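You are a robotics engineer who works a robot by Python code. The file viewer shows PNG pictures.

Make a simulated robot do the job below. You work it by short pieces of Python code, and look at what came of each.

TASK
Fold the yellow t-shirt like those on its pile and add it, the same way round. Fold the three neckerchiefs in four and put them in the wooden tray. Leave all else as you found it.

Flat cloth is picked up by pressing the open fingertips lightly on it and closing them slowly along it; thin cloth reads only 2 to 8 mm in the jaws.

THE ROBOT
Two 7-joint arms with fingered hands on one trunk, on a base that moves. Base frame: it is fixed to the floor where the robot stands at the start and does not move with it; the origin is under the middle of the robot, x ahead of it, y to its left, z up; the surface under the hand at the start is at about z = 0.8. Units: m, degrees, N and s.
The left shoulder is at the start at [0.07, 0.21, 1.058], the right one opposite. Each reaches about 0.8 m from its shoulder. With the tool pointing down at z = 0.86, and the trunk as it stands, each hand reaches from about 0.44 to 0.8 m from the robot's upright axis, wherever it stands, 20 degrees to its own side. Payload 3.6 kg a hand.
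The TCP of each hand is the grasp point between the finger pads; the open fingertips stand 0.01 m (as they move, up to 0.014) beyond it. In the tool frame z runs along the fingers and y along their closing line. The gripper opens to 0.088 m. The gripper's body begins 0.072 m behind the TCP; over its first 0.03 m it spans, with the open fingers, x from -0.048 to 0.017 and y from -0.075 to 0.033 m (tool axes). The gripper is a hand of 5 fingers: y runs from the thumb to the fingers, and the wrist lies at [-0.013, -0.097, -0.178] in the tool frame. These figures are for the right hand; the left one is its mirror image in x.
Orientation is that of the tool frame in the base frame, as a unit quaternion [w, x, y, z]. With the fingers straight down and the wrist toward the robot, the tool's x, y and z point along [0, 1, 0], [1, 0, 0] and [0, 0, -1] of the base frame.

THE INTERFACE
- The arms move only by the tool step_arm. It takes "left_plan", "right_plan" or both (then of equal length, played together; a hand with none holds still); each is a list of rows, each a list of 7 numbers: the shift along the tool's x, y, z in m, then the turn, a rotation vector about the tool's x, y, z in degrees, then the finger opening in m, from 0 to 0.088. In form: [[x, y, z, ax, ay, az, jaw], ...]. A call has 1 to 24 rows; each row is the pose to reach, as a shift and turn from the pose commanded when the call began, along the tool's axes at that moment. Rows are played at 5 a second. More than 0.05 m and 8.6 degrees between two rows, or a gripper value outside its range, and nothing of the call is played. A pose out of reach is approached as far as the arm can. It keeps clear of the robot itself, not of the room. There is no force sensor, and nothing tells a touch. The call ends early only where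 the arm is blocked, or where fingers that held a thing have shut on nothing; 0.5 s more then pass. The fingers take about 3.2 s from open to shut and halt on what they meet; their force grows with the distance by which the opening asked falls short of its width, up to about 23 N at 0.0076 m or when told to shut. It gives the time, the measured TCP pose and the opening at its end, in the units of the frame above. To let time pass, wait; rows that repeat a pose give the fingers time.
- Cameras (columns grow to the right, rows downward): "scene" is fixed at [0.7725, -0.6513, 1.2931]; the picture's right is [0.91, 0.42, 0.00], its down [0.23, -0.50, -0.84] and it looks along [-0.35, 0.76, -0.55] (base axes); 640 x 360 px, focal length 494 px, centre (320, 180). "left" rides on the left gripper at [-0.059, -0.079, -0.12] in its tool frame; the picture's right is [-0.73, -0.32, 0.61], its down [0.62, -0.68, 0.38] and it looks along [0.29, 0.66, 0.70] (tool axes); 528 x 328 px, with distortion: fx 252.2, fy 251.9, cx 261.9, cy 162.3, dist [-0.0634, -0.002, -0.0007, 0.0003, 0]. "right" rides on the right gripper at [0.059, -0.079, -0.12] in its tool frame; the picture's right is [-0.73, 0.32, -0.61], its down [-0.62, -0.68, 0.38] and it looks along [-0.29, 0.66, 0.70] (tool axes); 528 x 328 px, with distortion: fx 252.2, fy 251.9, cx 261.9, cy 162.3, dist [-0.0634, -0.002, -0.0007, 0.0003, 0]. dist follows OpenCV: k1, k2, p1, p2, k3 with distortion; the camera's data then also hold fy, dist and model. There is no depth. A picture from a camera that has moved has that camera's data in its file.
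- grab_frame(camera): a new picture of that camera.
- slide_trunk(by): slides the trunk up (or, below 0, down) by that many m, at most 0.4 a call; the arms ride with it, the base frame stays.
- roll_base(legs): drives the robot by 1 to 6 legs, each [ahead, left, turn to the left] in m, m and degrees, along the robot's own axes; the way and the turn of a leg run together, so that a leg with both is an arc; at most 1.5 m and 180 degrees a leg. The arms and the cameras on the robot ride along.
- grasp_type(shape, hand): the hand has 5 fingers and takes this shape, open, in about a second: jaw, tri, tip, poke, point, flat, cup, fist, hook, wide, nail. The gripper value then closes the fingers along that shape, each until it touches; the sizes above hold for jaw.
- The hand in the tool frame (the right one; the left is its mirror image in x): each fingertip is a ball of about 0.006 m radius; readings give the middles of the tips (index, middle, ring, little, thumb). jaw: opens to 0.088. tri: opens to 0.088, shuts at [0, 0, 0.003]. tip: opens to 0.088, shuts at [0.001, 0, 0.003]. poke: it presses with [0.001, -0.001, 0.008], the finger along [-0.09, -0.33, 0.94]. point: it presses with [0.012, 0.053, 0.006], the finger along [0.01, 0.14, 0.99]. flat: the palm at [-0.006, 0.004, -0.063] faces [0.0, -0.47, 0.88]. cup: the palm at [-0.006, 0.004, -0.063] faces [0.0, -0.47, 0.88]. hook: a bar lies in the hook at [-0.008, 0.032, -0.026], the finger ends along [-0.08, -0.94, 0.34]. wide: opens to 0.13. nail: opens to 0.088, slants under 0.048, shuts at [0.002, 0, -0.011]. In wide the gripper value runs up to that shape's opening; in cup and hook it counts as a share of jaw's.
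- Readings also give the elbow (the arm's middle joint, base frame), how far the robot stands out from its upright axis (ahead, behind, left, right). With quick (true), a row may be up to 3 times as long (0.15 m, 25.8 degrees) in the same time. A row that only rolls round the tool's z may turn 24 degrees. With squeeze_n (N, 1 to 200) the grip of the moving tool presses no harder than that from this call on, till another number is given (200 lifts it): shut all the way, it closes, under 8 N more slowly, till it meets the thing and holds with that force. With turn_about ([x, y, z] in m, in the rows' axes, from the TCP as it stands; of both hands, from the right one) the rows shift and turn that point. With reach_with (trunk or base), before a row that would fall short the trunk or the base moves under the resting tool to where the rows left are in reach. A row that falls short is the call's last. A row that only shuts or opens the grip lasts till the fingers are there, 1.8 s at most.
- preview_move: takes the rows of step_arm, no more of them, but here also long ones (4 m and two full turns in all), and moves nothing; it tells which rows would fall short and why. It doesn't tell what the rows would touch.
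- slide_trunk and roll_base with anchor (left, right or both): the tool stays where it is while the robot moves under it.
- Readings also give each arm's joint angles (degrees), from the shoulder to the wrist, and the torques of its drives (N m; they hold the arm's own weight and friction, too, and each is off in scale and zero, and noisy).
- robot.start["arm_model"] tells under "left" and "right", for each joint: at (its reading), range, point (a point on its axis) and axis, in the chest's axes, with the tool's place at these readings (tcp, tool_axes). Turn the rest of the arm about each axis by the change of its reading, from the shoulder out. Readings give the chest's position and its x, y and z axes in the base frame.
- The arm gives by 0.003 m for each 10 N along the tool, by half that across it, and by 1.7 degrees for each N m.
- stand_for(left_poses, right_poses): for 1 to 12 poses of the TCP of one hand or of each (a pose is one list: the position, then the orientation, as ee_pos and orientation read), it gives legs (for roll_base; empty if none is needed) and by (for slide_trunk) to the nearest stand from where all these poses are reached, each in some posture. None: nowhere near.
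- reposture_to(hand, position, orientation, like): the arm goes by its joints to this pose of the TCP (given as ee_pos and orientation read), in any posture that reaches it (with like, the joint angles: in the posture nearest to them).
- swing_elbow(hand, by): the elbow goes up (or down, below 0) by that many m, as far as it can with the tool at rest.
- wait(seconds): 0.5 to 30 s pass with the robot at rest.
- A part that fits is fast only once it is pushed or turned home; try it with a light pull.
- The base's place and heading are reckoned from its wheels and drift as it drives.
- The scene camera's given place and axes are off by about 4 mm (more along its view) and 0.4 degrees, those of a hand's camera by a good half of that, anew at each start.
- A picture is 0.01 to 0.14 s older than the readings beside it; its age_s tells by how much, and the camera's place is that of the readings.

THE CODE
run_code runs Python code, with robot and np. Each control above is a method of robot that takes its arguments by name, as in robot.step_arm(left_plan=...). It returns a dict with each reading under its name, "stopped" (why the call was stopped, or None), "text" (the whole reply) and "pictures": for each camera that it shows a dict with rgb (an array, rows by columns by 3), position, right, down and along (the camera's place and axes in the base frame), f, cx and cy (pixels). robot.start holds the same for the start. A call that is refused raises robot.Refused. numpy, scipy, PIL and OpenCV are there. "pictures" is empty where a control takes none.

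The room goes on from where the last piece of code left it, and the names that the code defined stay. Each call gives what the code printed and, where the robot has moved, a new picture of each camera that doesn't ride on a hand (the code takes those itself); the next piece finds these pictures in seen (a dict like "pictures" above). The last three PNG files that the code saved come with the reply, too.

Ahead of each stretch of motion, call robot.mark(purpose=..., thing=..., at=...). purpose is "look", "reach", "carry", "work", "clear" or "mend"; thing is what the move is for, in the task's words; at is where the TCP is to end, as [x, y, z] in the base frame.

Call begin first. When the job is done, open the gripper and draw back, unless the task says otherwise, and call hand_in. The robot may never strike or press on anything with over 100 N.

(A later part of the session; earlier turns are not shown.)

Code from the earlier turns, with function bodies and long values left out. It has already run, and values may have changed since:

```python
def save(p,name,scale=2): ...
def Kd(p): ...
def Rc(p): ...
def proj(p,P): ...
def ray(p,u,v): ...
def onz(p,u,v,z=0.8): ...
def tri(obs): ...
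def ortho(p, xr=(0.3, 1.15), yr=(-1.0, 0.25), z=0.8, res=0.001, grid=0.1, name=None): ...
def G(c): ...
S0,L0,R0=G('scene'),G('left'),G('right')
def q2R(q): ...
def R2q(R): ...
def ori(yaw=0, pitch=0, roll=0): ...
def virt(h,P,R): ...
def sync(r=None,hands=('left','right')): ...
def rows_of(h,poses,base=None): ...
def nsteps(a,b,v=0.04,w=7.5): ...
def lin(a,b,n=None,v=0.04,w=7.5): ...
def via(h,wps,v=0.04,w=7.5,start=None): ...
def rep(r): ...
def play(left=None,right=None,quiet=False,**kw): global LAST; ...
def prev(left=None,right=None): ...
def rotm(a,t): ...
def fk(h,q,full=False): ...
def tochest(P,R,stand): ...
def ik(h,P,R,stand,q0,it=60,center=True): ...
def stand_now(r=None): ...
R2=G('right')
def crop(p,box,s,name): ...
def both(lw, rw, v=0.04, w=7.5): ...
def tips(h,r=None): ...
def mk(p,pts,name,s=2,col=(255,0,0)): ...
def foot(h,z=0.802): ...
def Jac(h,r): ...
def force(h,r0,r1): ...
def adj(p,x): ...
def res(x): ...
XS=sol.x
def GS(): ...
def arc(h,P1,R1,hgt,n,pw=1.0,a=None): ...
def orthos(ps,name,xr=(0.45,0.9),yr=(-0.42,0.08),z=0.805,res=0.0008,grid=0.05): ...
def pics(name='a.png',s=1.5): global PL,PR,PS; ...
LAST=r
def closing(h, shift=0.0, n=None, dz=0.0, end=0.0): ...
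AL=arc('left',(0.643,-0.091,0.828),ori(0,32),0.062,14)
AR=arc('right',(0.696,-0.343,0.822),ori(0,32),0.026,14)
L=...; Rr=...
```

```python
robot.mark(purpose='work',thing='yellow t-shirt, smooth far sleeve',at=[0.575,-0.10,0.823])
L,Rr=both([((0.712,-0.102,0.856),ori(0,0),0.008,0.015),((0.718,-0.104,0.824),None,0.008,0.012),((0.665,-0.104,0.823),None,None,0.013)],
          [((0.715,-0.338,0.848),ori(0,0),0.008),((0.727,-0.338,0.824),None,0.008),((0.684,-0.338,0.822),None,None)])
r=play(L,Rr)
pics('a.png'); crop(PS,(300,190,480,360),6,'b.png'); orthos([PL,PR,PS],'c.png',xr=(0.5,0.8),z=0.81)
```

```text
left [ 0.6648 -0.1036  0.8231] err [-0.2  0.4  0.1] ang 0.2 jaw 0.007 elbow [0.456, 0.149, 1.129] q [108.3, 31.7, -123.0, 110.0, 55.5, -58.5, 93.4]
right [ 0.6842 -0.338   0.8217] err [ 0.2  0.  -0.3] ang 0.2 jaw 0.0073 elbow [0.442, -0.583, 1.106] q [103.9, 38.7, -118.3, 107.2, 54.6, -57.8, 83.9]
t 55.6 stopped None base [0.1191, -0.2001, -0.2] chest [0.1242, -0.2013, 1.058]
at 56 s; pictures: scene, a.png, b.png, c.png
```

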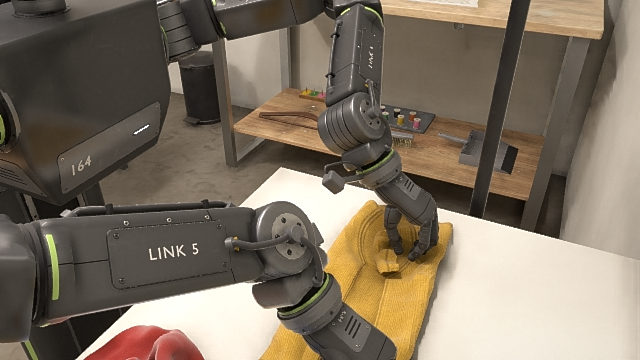

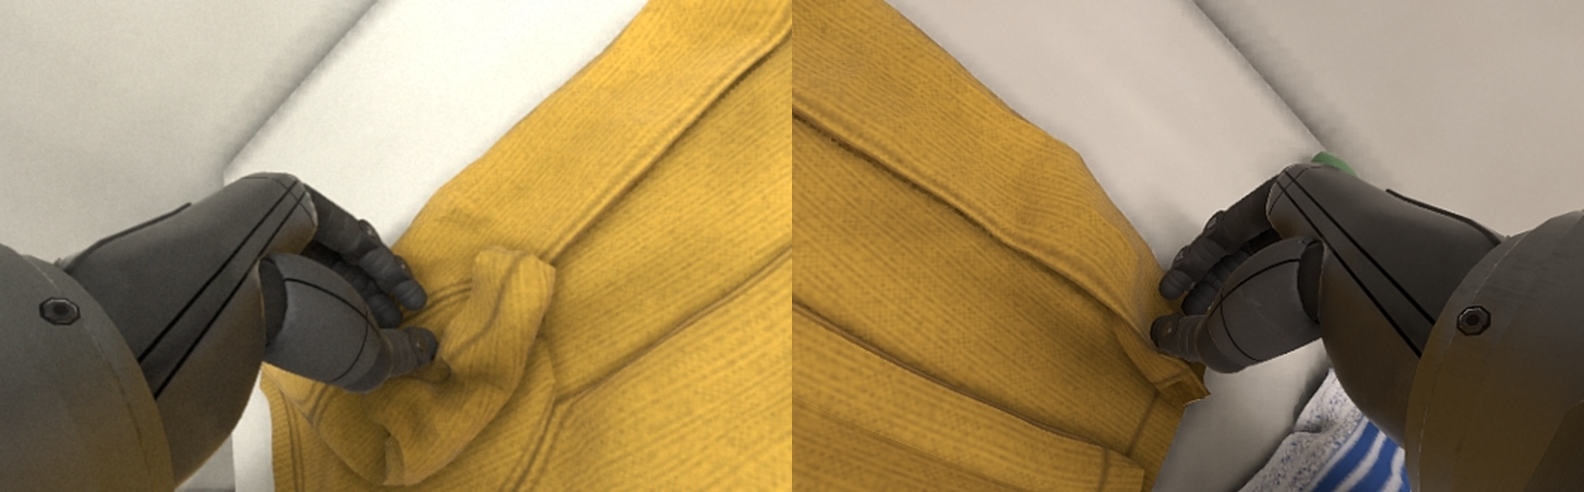

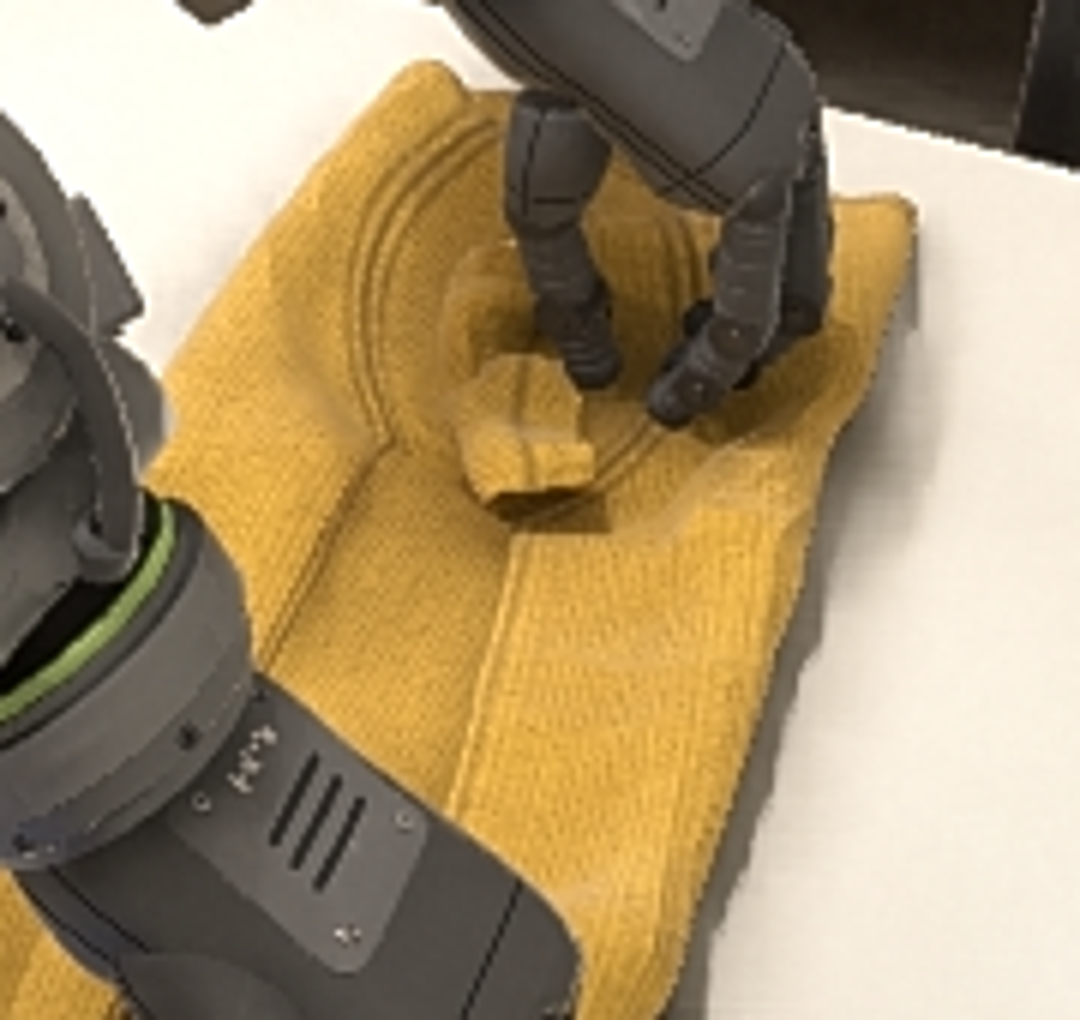

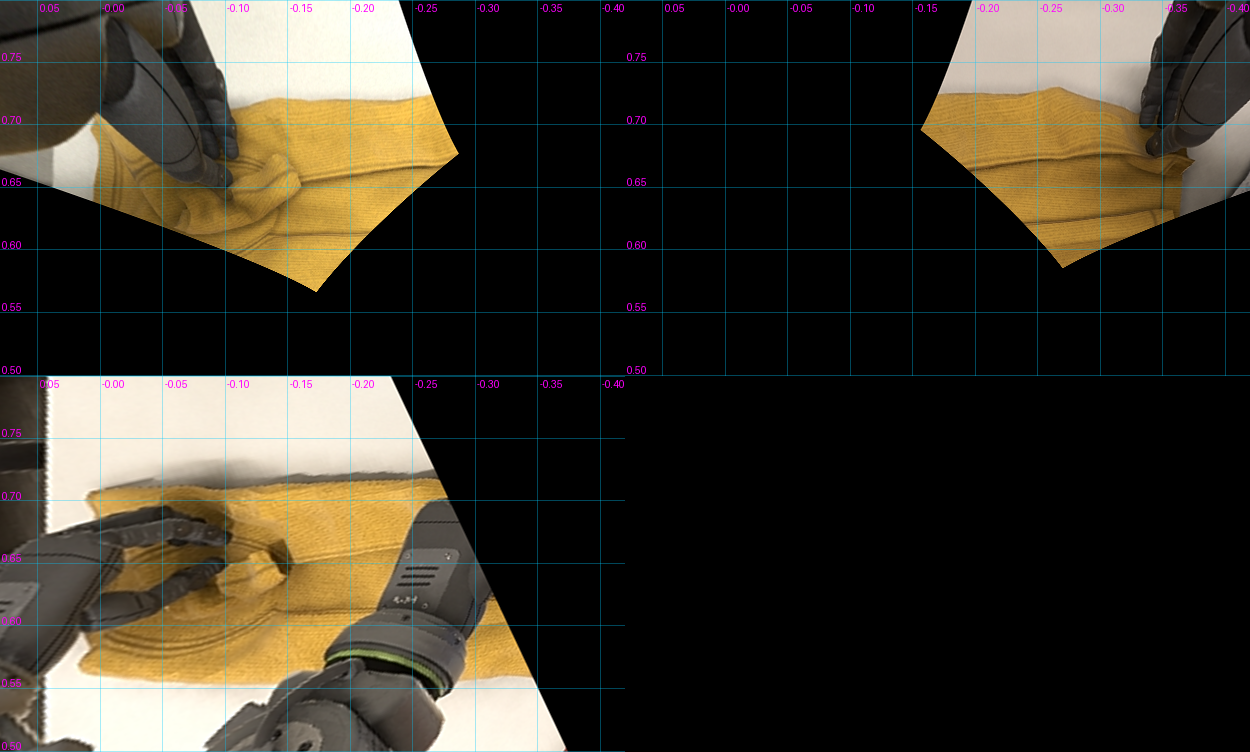

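```python
L,Rr=both([((0.635,-0.10,0.822),None,None,0.012),((0.572,-0.094,0.823),None,None,0.013),((0.558,-0.09,0.86),None,0.02,0.02)],
          [((0.668,-0.338,0.828),None,None),((0.655,-0.345,0.865),None,0.02),((0.64,-0.355,0.885),None,0.03)])
r=play(L,Rr)
pics('a.png'); crop(PS,(240,180,480,360),5,'b.png'); orthos([PL,PR,PS],'c.png',xr=(0.5,0.8),z=0.81)
```

```text
left [ 0.5578 -0.0897  0.8598] err [-0.2  0.3 -0.2] ang 0.2 jaw 0.0182 elbow [0.421, 0.187, 1.159] q [117.3, 39.9, -123.3, 135.3, 54.7, -69.5, 104.5]
right [ 0.6409 -0.3552  0.8845] err [ 0.9 -0.2 -0.5] ang 0.2 jaw 0.029 elbow [0.406, -0.617, 1.137] q [113.3, 46.6, -116.8, 119.3, 61.1, -64.1, 81.8]
t 58.3 stopped None base [0.1191, -0.2001, -0.2] chest [0.1238, -0.2013, 1.0581]
at 58 s; pictures: scene, a.png, b.png, c.png
```

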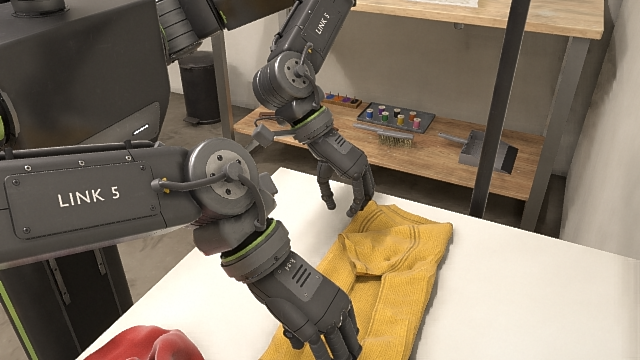

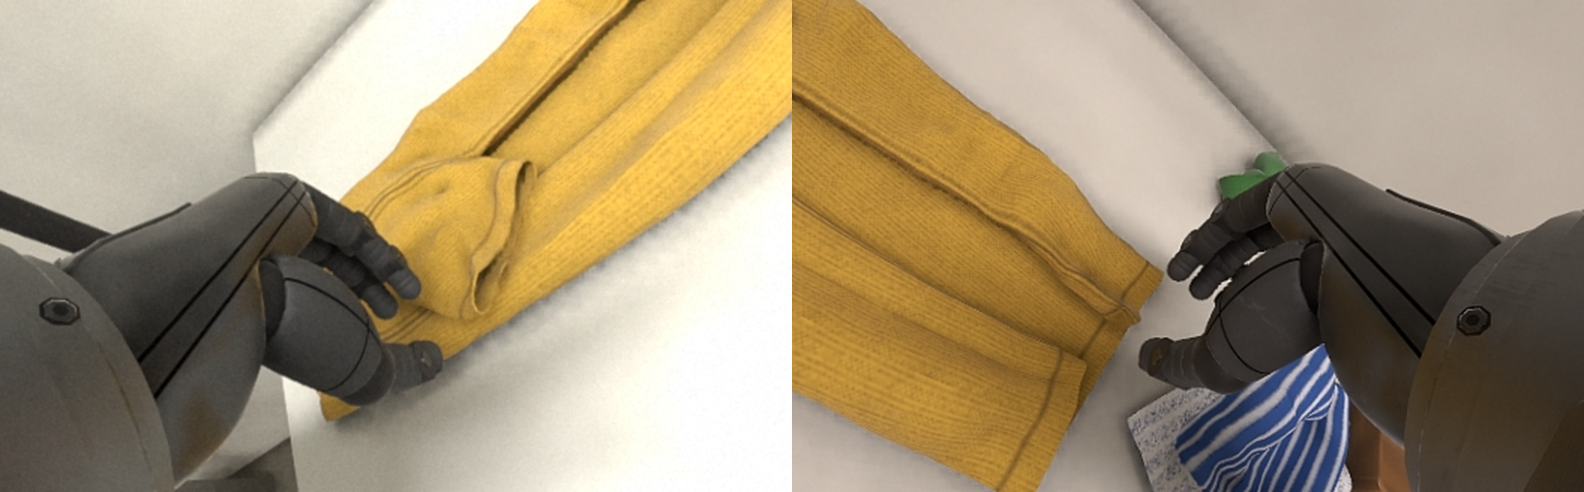

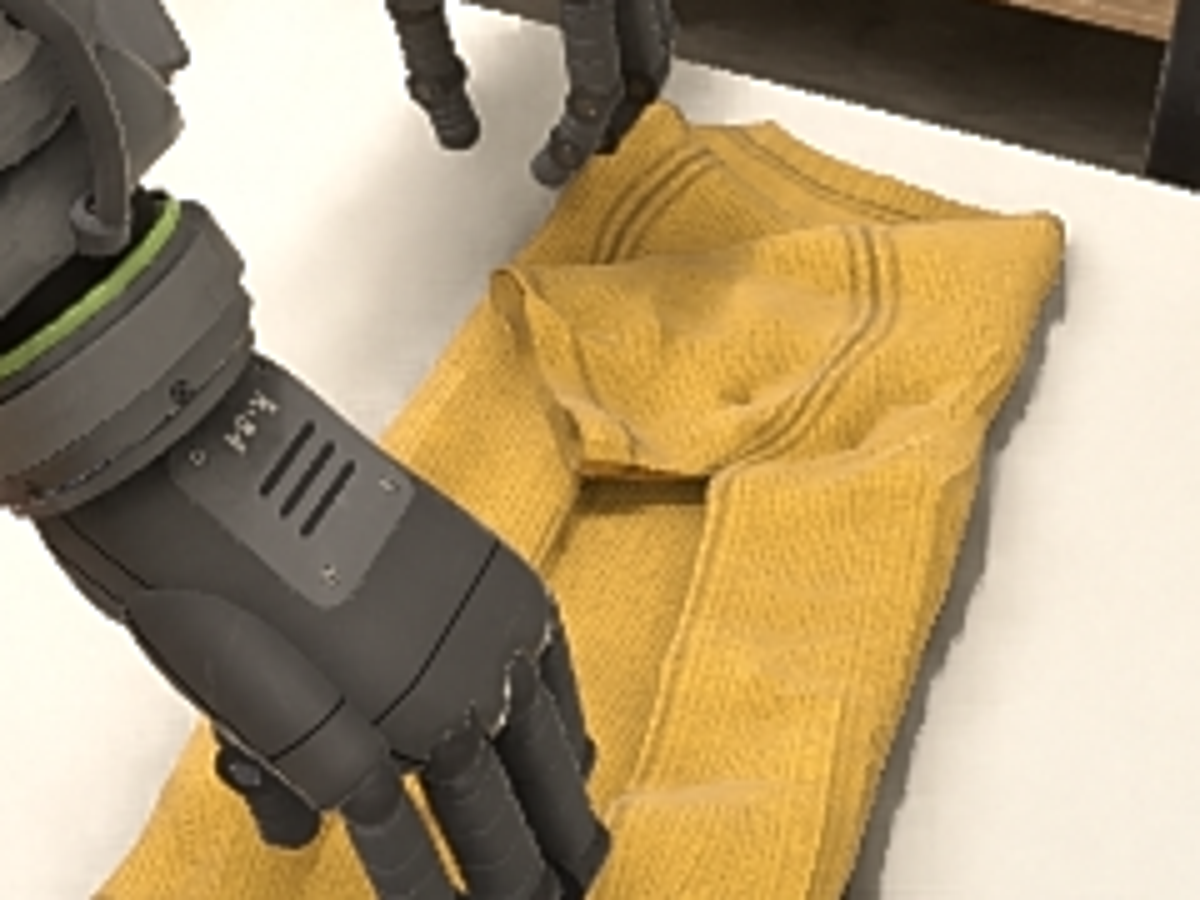

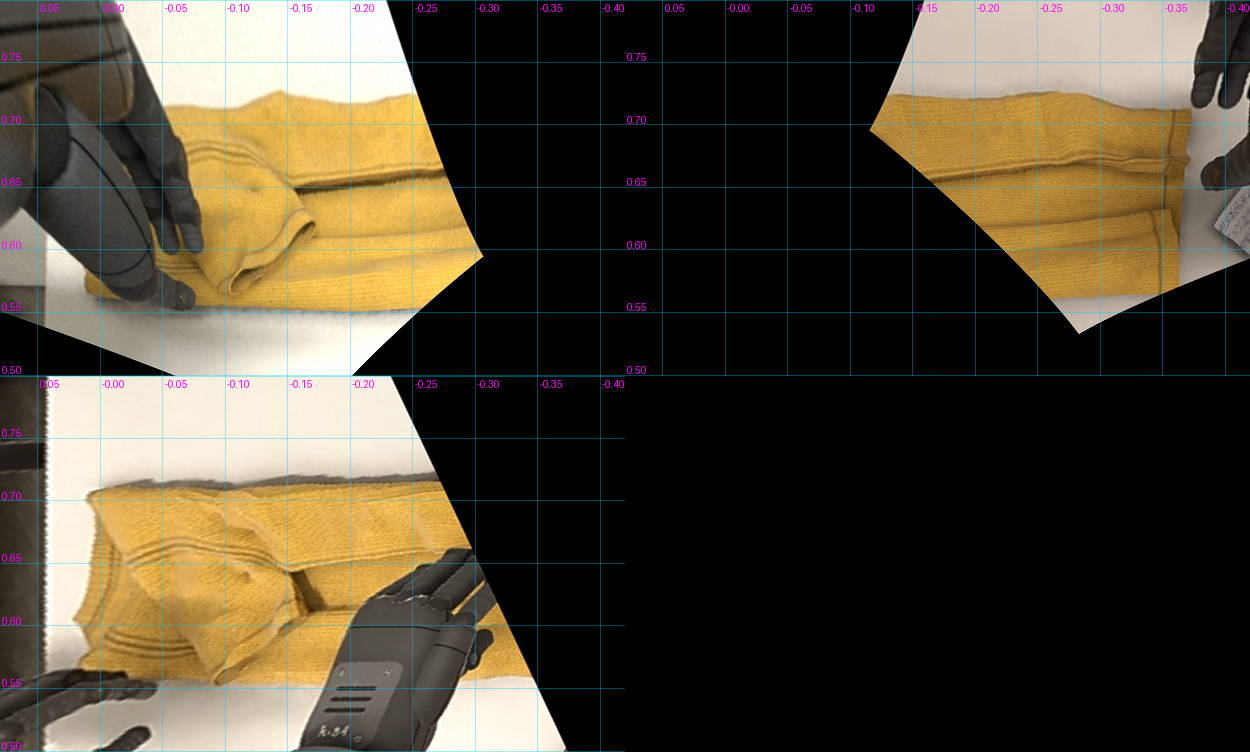

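```python
def plane_of(p,a,b):
    n=np.cross(ray(p,*a),ray(p,*b)); n/=np.linalg.norm(n); return n,n@p['position']
S0a=adj(S0,XS)
n1,d1=plane_of(S0a,(1042/2,0),(954/2,428/2)); n2,d2=plane_of(L0,(180/2,0),(715/2,405/2))
for z in (0.8,1.0,1.2):
    print('pole L',np.linalg.solve(np.array([n1,n2,[0,0,1]]),[d1,d2,z]))
n3,d3=plane_of(R2,(830/2.5,0),(615/2.5,220/2.5)); print('pole R plane',n3,d3)
def track(h,poses,stand,q0,verbose=False):
    q=np.array(q0,float); out=[]
    for P,R,*_ in poses:
        q,e,a,mg=ik(h,P,R,stand,q); out.append((q.copy(),e,a,mg))
        if verbose: print(' ',np.round(P,3),q.round(),'e%.3f a%.1f m%.0f'%(e,a,mg))
    return out
sn=stand_now()
for dz in (0,0.1):
    s=(sn[0],sn[1],sn[2],sn[3]+dz); print('dz',dz)
    print('left near'); track('left',[((0.575,-0.2,0.87),ori(-45)),((0.575,-0.35,0.81),ori(-80)),((0.575,-0.17,0.95),ori(-80,15)),((0.575,0.0,0.83),ori(-80,30))],s,LAST['left_joint angles'],True)
    print('right far'); track('right',[((0.695,-0.35,0.87),ori(45)),((0.695,-0.35,0.81),ori(80)),((0.695,-0.17,0.95),ori(80,-10)),((0.695,0.0,0.83),ori(80,-20))],s,LAST['right_joint angles'],True)
    print('left far'); track('left',[((0.695,-0.2,0.87),ori(-45)),((0.695,-0.35,0.81),ori(-80)),((0.695,-0.17,0.95),ori(-80,15)),((0.695,0.0,0.83),ori(-80,30)),((0.695,-0.17,0.81),ori(-110)),((0.695,-0.17,1.03),ori(-90))],s,LAST['left_joint angles'],True)
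    print('right near'); track('right',[((0.575,-0.35,0.87),ori(45)),((0.575,-0.35,0.81),ori(80)),((0.575,-0.17,0.95),ori(80,-10)),((0.575,0.0,0.83),ori(80,-20)),((0.575,-0.1,0.87),ori(0)),((0.575,-0.17,0.81),ori(-60)),((0.575,-0.17,1.03),ori(-40))],s,LAST['right_joint angles'],True)
```

```text
pole L [0.73603001 0.10076061 0.8       ]
pole L [0.73326874 0.10099389 1.        ]
pole L [0.73050746 0.10122718 1.2       ]
pole R plane [ 0.40171279  0.91575801 -0.00375617] -0.48635512702859746
dz 0
left near
  [ 0.575 -0.2    0.87 ] [ 96.  35. -99. 120.  64. -56.  50.] e0.000 a0.0 m24
  [ 0.575 -0.35   0.81 ] [ 80.   9. -90.  89.  79. -51.   1.] e0.000 a0.0 m30
  [ 0.575 -0.17   0.95 ] [ 81.  47. -72. 114. 103. -53. -18.] e0.000 a0.0 m28
  [0.575 0.    0.83 ] [ 27.  63. -32. 103. 127. -59. -71.] e0.000 a0.0 m22
right far
  [ 0.695 -0.35   0.87 ] [ 88.  48. -89.  95.  87. -53.   3.] e0.000 a0.0 m28
  [ 0.695 -0.35   0.81 ] [ 76.  41. -81.  76. 109. -63. -53.] e0.000 a0.0 m18
  [ 0.695 -0.17   0.95 ] [101.  11. -93.  62. 113. -71. -31.] e0.000 a0.0 m10
  [0.695 0.    0.83 ] [ 85. -23. -84.  26.  89. -71. -31.] e0.030 a3.9 m0
left far
  [ 0.695 -0.2    0.87 ] [ 91.  27. -94.  90.  77. -52.  23.] e0.000 a0.0 m29
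  [ 0.695 -0.35   0.81 ] [ 78.  -4. -81.  49.  94. -57. -34.] e0.000 a0.0 m19
  [ 0.695 -0.17   0.95 ] [ 82.  33. -70.  80. 111. -62. -39.] e0.000 a0.0 m19
  [0.695 0.    0.83 ] [ 52.  45. -46.  69. 125. -71. -77.] e0.000 a0.0 m10
  [ 0.695 -0.17   0.81 ] [ 82.  17. -88.  53. 120. -76. -79.] e0.000 a0.0 m5
  [ 0.695 -0.17   1.03 ] [105.  21. -88.  62. 126. -78. -48.] e0.000 a0.0 m3
right near
  [ 0.575 -0.35   0.87 ] [ 89.  63. -91. 126.  76. -53.  22.] e0.000 a0.0 m18
  [ 0.575 -0.35   0.81 ] [ 73.  58. -82. 111. 100. -55. -35.] e0.000 a0.0 m26
  [ 0.575 -0.17   0.95 ] [105.  24. -94.  99. 107. -63.  -6.] e0.000 a0.0 m18
  [0.575 0.    0.83 ] [ 91. -15. -98.  61.  96. -67.  -5.] e0.000 a0.0 m8
  [ 0.575 -0.1    0.87 ] [ 116.   -3. -115.  104.   73.  -69.  112.] e0.000 a0.0 m12
  [ 0.575 -0.17   0.81 ] [ 117.  -15. -131.   91.  103.  -79.  152.] e0.000 a0.0 m2
  [ 0.575 -0.17   1.03 ] [ 147.   -4. -122.   95.  116.  -80.  118.] e0.000 a0.0 m1
dz 0.1
left near
  [ 0.575 -0.2    0.87 ] [ 79.  34. -99. 116.  47. -54.  50.] e0.000 a0.0 m27
  [ 0.575 -0.35   0.81 ] [ 65.   7. -90.  81.  70. -47.  -6.] e0.000 a0.0 m30
  [ 0.575 -0.17   0.95 ] [ 66.  47. -72. 113.  94. -47. -24.] e0.000 a0.0 m31
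  [0.575 0.    0.83 ] [ 18.  53. -30.  92. 122. -61. -83.] e0.000 a0.0 m20
right far
  [ 0.695 -0.35   0.87 ] [ 75.  46. -89.  92.  79. -44.   1.] e0.000 a0.0 m37
  [ 0.695 -0.35   0.81 ] [ 63.  36. -75.  67. 103. -59. -61.] e0.000 a0.0 m22
  [ 0.695 -0.17   0.95 ] [ 88.  12. -90.  65. 102. -65. -31.] e0.000 a0.0 m16
  [0.695 0.    0.83 ] [ 74. -23. -91.   7.  93. -65. -43.] e0.123 a10.1 m0
left far
  [ 0.695 -0.2    0.87 ] [ 78.  26. -94.  86.  66. -46.  23.] e0.000 a0.0 m35
  [ 0.695 -0.35   0.81 ] [ 67. -10. -77.  34.  89. -52. -47.] e0.000 a0.0 m13
  [ 0.695 -0.17   0.95 ] [ 68.  32. -66.  80. 104. -57. -45.] e0.000 a0.0 m24
  [0.695 0.    0.83 ] [ 45.  37. -44.  54. 122. -72. -91.] e0.000 a0.0 m9
  [ 0.695 -0.17   0.81 ] [ 70.  10. -82.  40. 112. -74. -89.] e0.000 a0.0 m7
  [ 0.695 -0.17   1.03 ] [ 93.  25. -86.  69. 118. -70. -48.] e0.000 a0.0 m11
right near
  [ 0.575 -0.35   0.87 ] [ 72.  61. -91. 121.  60. -45.  23.] e0.000 a0.0 m23
  [ 0.575 -0.35   0.81 ] [ 59.  54. -81. 103.  93. -48. -42.] e0.000 a0.0 m33
  [ 0.575 -0.17   0.95 ] [ 91.  24. -94. 101.  92. -59.  -4.] e0.000 a0.0 m22
  [0.575 0.    0.83 ] [ 75. -17. -96.  54.  82. -64.  -9.] e0.000 a0.0 m6
  [ 0.575 -0.1    0.87 ] [  98.   -3. -118.  100.   55.  -73.  116.] e0.000 a0.0 m8
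  [ 0.575 -0.17   0.81 ] [  97.  -15. -132.   83.   88.  -81.  157.] e0.000 a0.0 m0
  [ 0.575 -0.17   1.03 ] [ 135.   -6. -124.  101.  104.  -75.  131.] e0.000 a0.0 m6
at 58 s; pictures: none, as the robot has not moved
```

```python
ortho(R2,xr=(0.0,0.9),yr=(-1.4,-0.2),z=0.0,res=0.0015,name='a.png')
for s in [(0.123,-0.12,0,1.058),(0.123,-0.10,0,1.058),(0.123,-0.12,0,1.12),(0.15,-0.10,0,1.12),(0.15,-0.10,0,1.16)]:
    print(s)
    a=track('left',[((0.575,-0.2,0.87),ori(-45)),((0.575,-0.35,0.81),ori(-85)),((0.575,-0.17,0.95),ori(-85,15)),((0.575,0.0,0.83),ori(-85,30)),((0.695,-0.17,0.81),ori(-105)),((0.695,-0.1,1.03),ori(-100))],s,LAST['left_joint angles'])
    b=track('right',[((0.695,-0.35,0.87),ori(45)),((0.695,-0.35,0.81),ori(85)),((0.695,-0.17,0.95),ori(85,-10)),((0.695,0.0,0.83),ori(85,-15)),((0.575,-0.1,0.87),ori(0)),((0.575,-0.17,0.81),ori(-60)),((0.575,-0.1,1.03),ori(-55))],s,LAST['right_joint angles'])
    print(' L',['%.3f/%.0f'%(o[1],o[3]) for o in a]); print(' R',['%.3f/%.0f'%(o[1],o[3]) for o in b])
```

```text
(0.123, -0.12, 0, 1.058)
 L ['0.000/25', '0.000/16', '0.000/28', '0.000/25', '0.000/9', '0.000/0']
 R ['0.000/27', '0.000/10', '0.000/8', '0.000/11', '0.000/12', '0.000/6', '0.000/0']
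(0.123, -0.1, 0, 1.058)
 L ['0.000/24', '0.000/12', '0.000/29', '0.000/28', '0.000/8', '0.000/0']
 R ['0.000/27', '0.000/9', '0.000/7', '0.000/12', '0.000/12', '0.000/6', '0.000/0']
(0.123, -0.12, 0, 1.12)
 L ['0.000/25', '0.000/15', '0.000/31', '0.000/25', '0.000/10', '0.000/2']
 R ['0.000/33', '0.000/13', '0.000/12', '0.000/9', '0.000/10', '0.000/4', '0.000/0']
(0.15, -0.1, 0, 1.12)
 L ['0.000/23', '0.000/12', '0.000/33', '0.000/31', '0.000/14', '0.000/6']
 R ['0.000/34', '0.000/14', '0.000/14', '0.000/17', '0.000/8', '0.000/4', '0.000/2']
(0.15, -0.1, 0, 1.16)
 L ['0.000/23', '0.000/11', '0.000/34', '0.000/30', '0.000/15', '0.000/9']
 R ['0.000/38', '0.000/16', '0.000/16', '0.000/19', '0.000/6', '0.000/2', '0.000/5']
at 58 s; pictures: a.png
```

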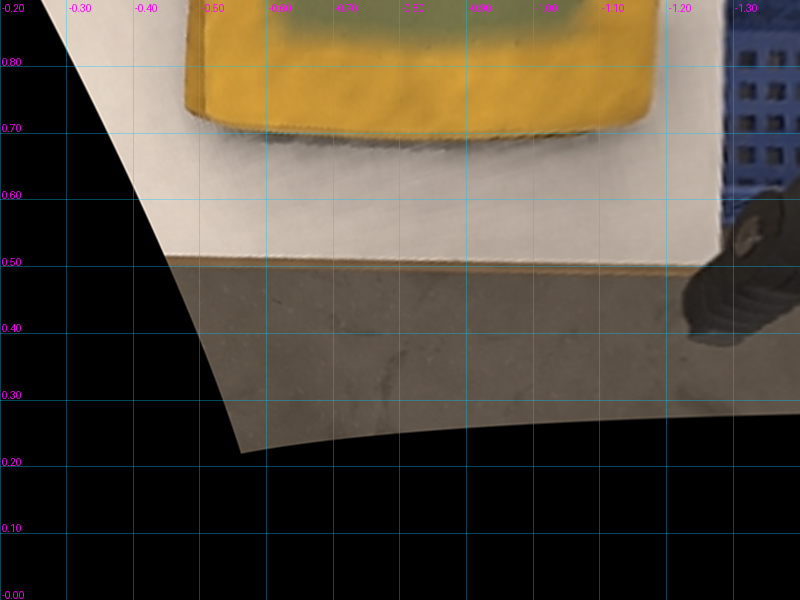

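```python
robot.mark(purpose='mend',thing='yellow t-shirt, far fold at the shoulder',at=[0.70,-0.048,0.818])
r=play(left=via('left',[((0.61,-0.06,0.865),None,0.012,0.03),((0.652,-0.048,0.848),None,0.008,0.022),((0.657,-0.048,0.818),None,None,0.01),((0.690,-0.048,0.818),None,None,0.008)]))
pics('a.png'); crop(PS,(320,180,480,320),6,'b.png'); orthos([PS],'c.png',xr=(0.5,0.8),z=0.81,res=0.0005)
```

```text
left [ 0.6895 -0.0475  0.8174] err [-0.5  0.5 -0.6] ang 0.2 jaw 0.0088 elbow [0.437, 0.186, 1.112] q [105.9, 39.8, -122.0, 106.1, 55.6, -54.2, 82.8]
right [ 0.6399 -0.3547  0.885 ] err [-0.1  0.3  0. ] ang 0.2 jaw 0.0294 elbow [0.406, -0.617, 1.138] q [113.4, 46.6, -116.7, 119.5, 61.2, -64.3, 81.9]
t 61.8 stopped None base [0.1191, -0.2001, -0.2] chest [0.1241, -0.2013, 1.0584]
at 62 s; pictures: scene, a.png, b.png, c.png
```

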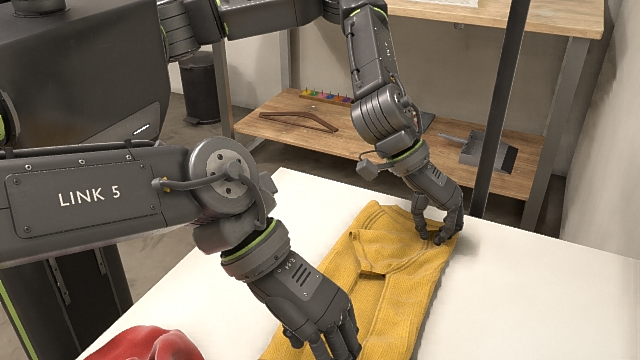

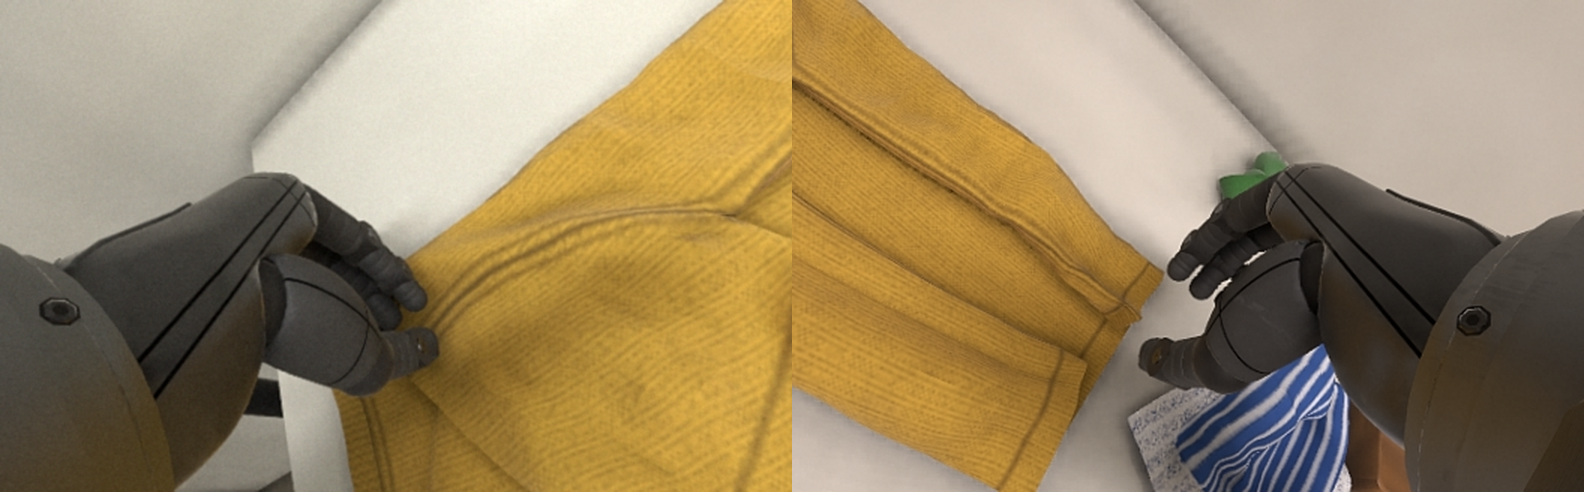

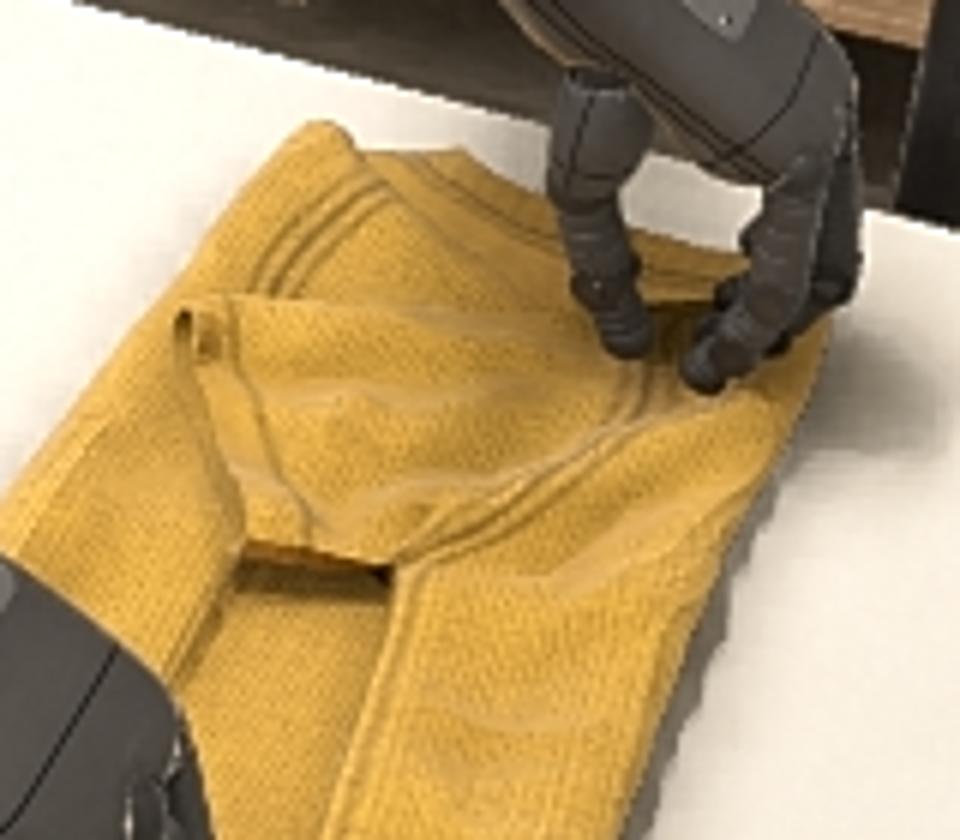

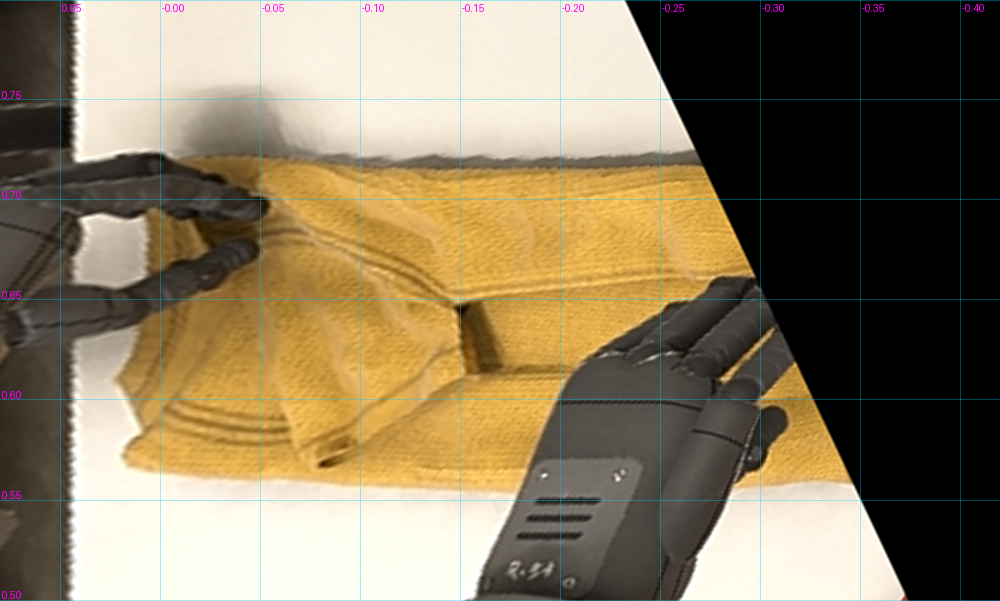

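```python
r=play(left=via('left',[((0.700,-0.048,0.8185),None,None,0.006),((0.701,-0.05,0.84),None,None,0.011)]),quiet=True)
robot.mark(purpose='reach',thing='yellow t-shirt, hem corners',at=[0.578,-0.345,0.86])
L,Rr=both([((0.66,-0.10,0.88),ori(-15),0.018),((0.575,-0.335,0.865),ori(-85),0.034)],[((0.665,-0.355,0.88),ori(20),0.032),((0.70,-0.345,0.865),ori(85),0.034)],w=8)
prev(L,Rr)
r=play(L,Rr)
pics('a.png'); save(PS,'b.png'); orthos([PL,PR,PS],'c.png',xr=(0.5,0.8),yr=(-0.45,0.07),z=0.806)
```

```text
every row is in reach
left fingertips at the last pose, as now bent (base frame): [[0.571, -0.345, 0.862], [0.585, -0.344, 0.862], [0.599, -0.344, 0.865], [0.612, -0.345, 0.875], [0.574, -0.324, 0.863]]
right fingertips at the last pose, as now bent (base frame): [[0.697, -0.323, 0.862], [0.711, -0.325, 0.862], [0.725, -0.326, 0.865], [0.738, -0.325, 0.875], [0.698, -0.366, 0.863]]
left [ 0.5753 -0.3349  0.8649] err [ 0.3  0.1 -0.1] ang 0.3 jaw 0.0336 elbow [0.495, 0.039, 1.099] q [98.8, 10.9, -103.1, 92.1, 103.1, -41.7, -8.0]
right [ 0.6999 -0.3449  0.8648] err [-0.1  0.1 -0.2] ang 0.1 jaw 0.0329 elbow [0.446, -0.584, 1.068] q [92.9, 39.4, -97.6, 74.6, 125.0, -63.0, -59.3]
t 66.9 stopped None base [0.1191, -0.2001, -0.2] chest [0.1245, -0.2021, 1.0587]
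at 67 s; pictures: scene, a.png, b.png, c.png
```

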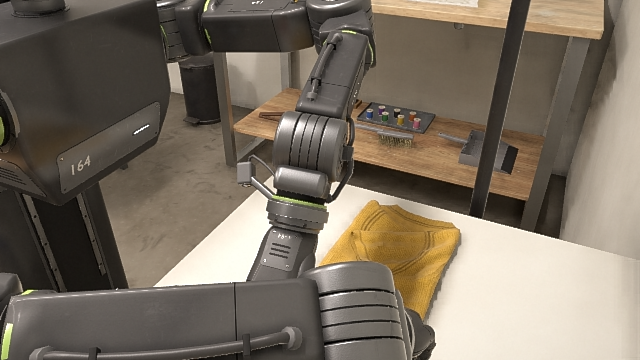

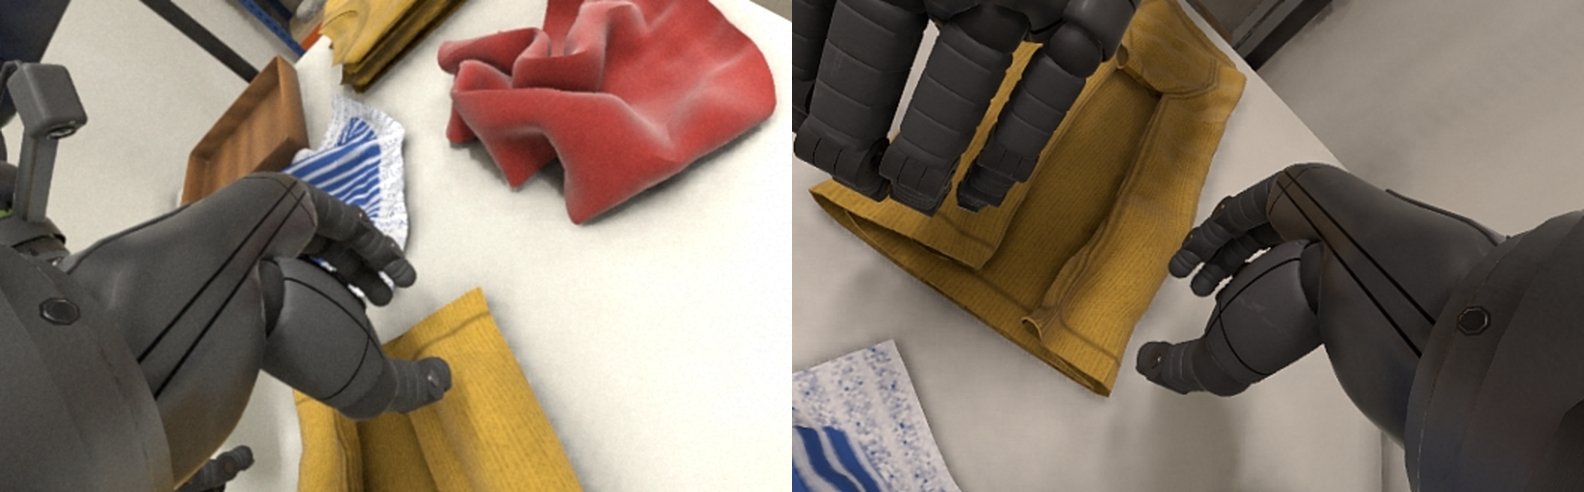

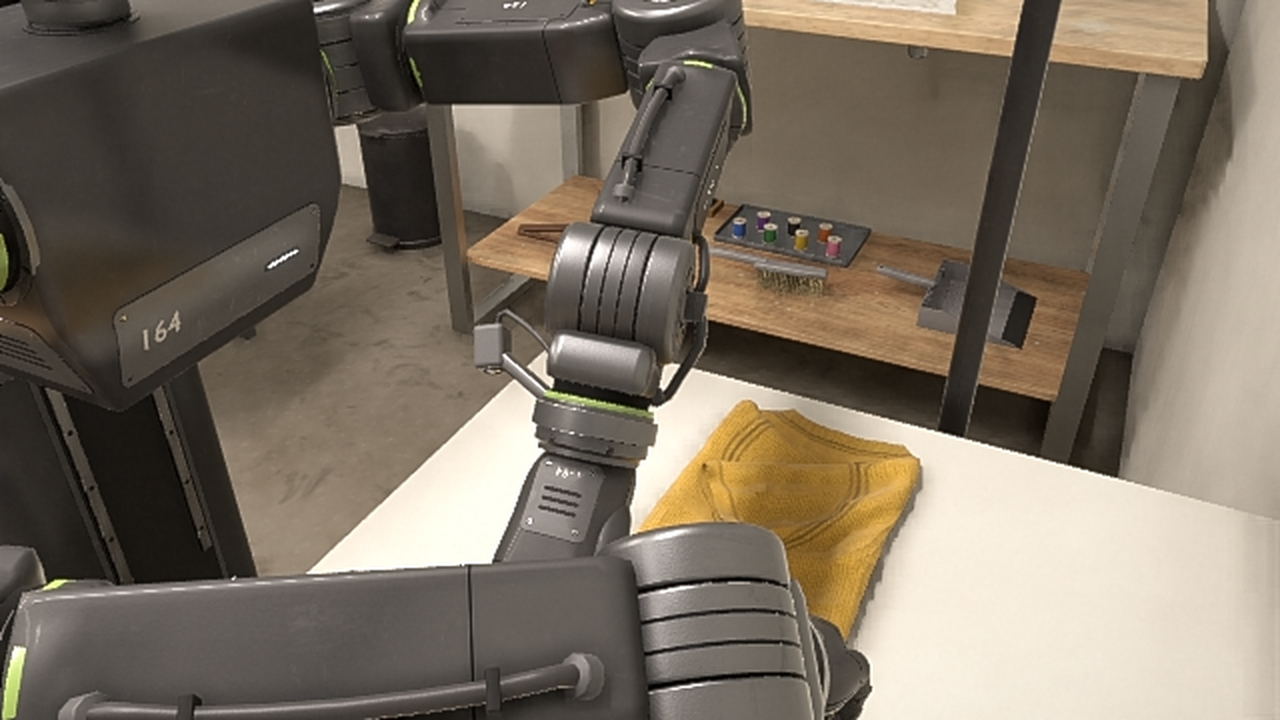

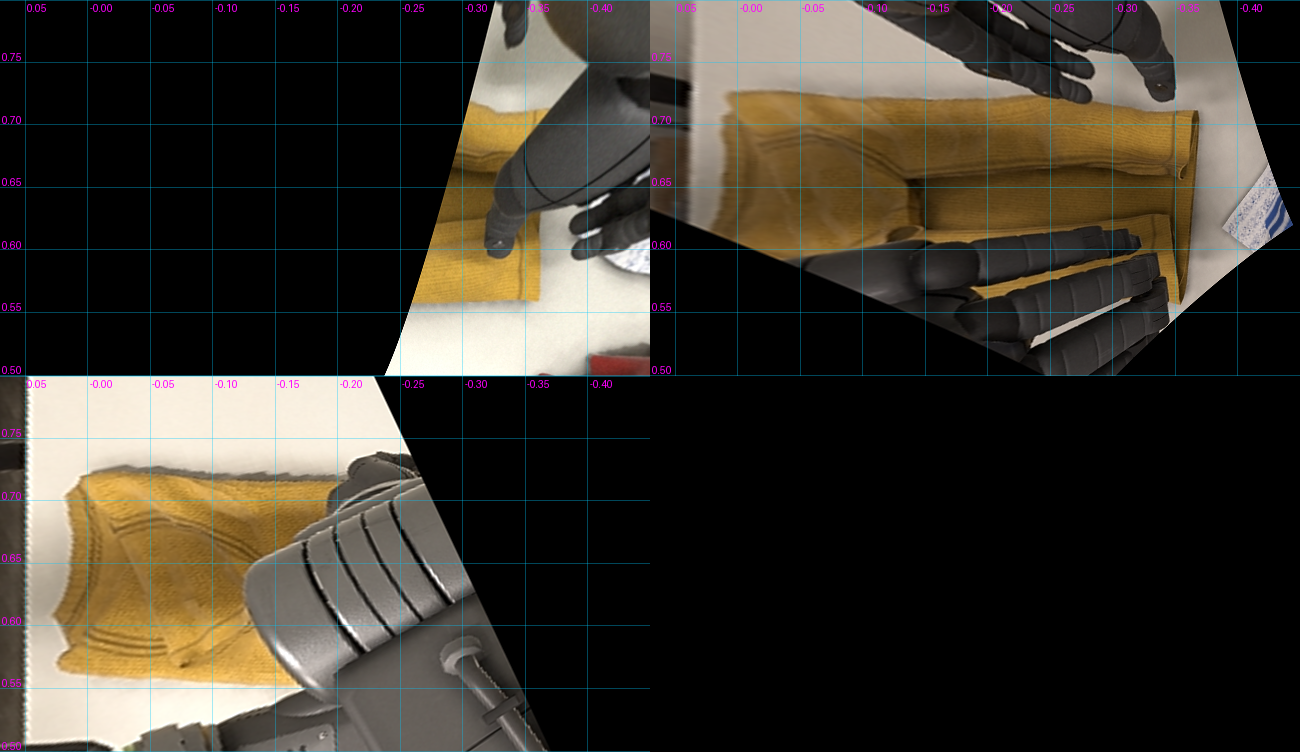

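```python
r=robot.roll_base(legs=[[0.015,0.085,0]],anchor='both'); LAST=r; sync(); rep(r)
L,Rr=both([((0.572,-0.331,0.83),ori(-88,1),0.036,0.02),((0.572,-0.331,0.8105),None,None,0.0065)],[((0.690,-0.339,0.83),ori(88,0),0.036),((0.690,-0.339,0.8105),None,None)])
prev(L,Rr)
r=play(L,Rr)
pics('a.png')
```

```text
left [ 0.5761 -0.336   0.8649] err [0. 0. 0.] ang 0.0 jaw 0.0336 elbow [0.509, 0.043, 1.096] q [98.2, -4.0, -102.3, 79.8, 103.0, -42.0, -4.2]
right [ 0.7008 -0.3469  0.8647] err [0. 0. 0.] ang 0.0 jaw 0.0329 elbow [0.427, -0.542, 1.065] q [92.7, 49.5, -96.9, 75.3, 126.7, -68.5, -67.5]
t 69.5 stopped None base [0.1356, -0.1182, -0.2] chest [0.1401, -0.1185, 1.058]
every row is in reach
left fingertips at the last pose, as now bent (base frame): [[0.567, -0.355, 0.807], [0.582, -0.354, 0.808], [0.595, -0.354, 0.811], [0.608, -0.355, 0.821], [0.571, -0.307, 0.808]]
right fingertips at the last pose, as now bent (base frame): [[0.686, -0.315, 0.808], [0.7, -0.316, 0.807], [0.714, -0.316, 0.81], [0.727, -0.315, 0.821], [0.689, -0.361, 0.809]]
left [ 0.5717 -0.3312  0.8132] err [-0.3 -0.2  2.7] ang 0.2 jaw 0.0357 elbow [0.51, 0.053, 1.021] q [83.4, -1.9, -94.7, 79.6, 89.1, -46.5, -7.9]
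right [ 0.6899 -0.3389  0.8135] err [-0.1  0.1  3. ] ang 0.4 jaw 0.036 elbow [0.428, -0.541, 1.044] q [87.3, 49.1, -98.2, 76.3, 126.4, -64.1, -72.2]
t 71.0 stopped None base [0.1356, -0.1182, -0.2] chest [0.1388, -0.118, 1.0587]
at 71 s; pictures: scene, a.png
```

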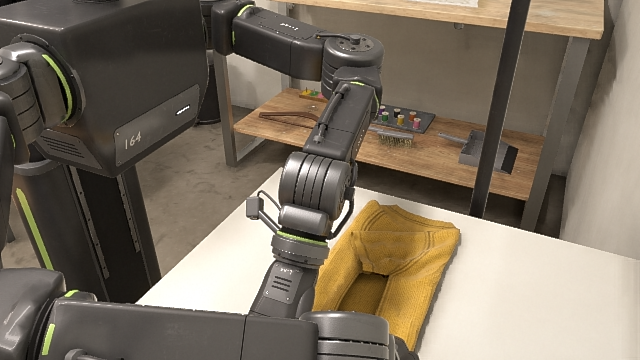

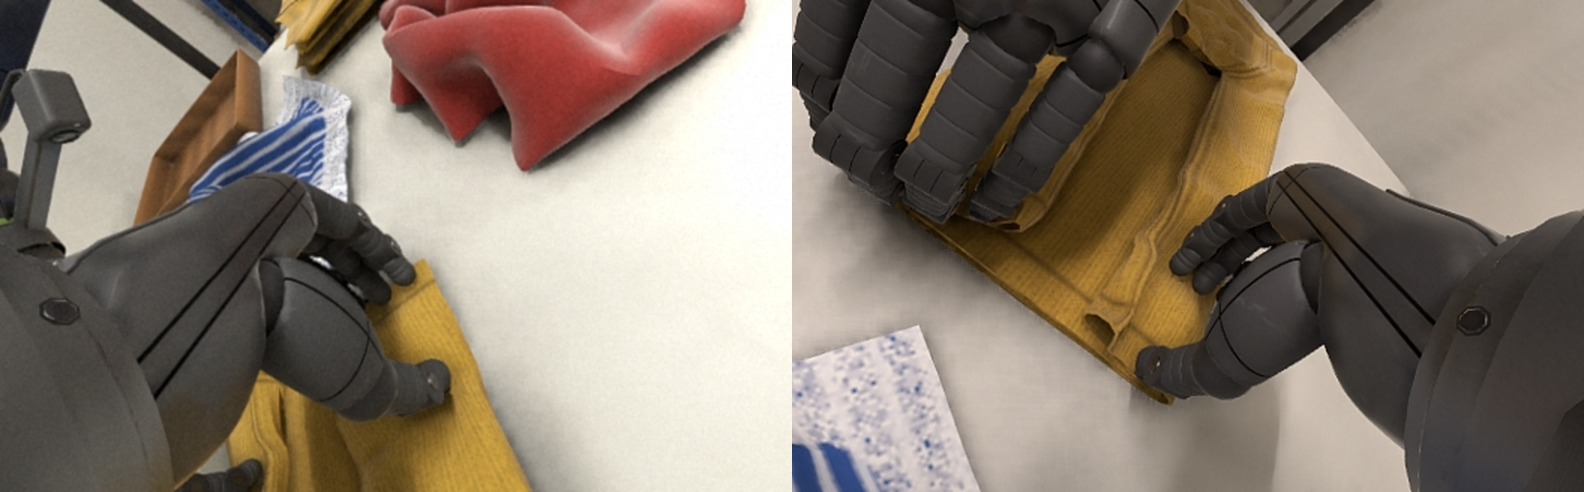

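```python
robot.mark(purpose='work',thing='yellow t-shirt, fold in half',at=[0.58,-0.02,0.835])
r=play(closing('left',-0.010),closing('right',0.006))
for h in ('left','right'): print(r[h+'_fingertips'],tips(h)[[0,4]].round(3))
pics('a.png'); save(PS,'b.png'); orthos([PR,PS],'c.png',xr=(0.5,0.8),yr=(-0.45,0.07),z=0.806)
```

```text
left [ 0.5709 -0.3218  0.8125] err [-0.8 -0.8  2.2] ang 0.4 jaw 0.0059 elbow [0.511, 0.064, 1.02] q [83.3, 0.1, -94.7, 81.8, 88.6, -46.2, -7.6]
right [ 0.6894 -0.3333  0.8133] err [-0.8 -0.3  2.8] ang 0.4 jaw 0.0073 elbow [0.43, -0.539, 1.044] q [87.2, 48.6, -98.0, 76.6, 126.2, -63.7, -71.5]
t 73.6 stopped None base [0.1355, -0.1182, -0.2] chest [0.1383, -0.1182, 1.0585]
[[-0.0027, 0.011, 0.0044], [0.0101, 0.0078, 0.0016], [0.0226, 0.006, 0.0001], [0.0361, 0.0061, -0.0099], [-0.0014, 0.001, -0.0018]] [[ 0.569 -0.333  0.808]
 [ 0.57  -0.323  0.814]]
[[0.0011, 0.0111, 0.0024], [-0.0095, 0.0111, 0.0037], [-0.0233, 0.005, 0.0], [-0.0359, 0.006, -0.0099], [0.001, -0.0009, -0.001]] [[ 0.689 -0.322  0.811]
 [ 0.688 -0.334  0.814]]
at 74 s; pictures: scene, a.png, b.png, c.png
```

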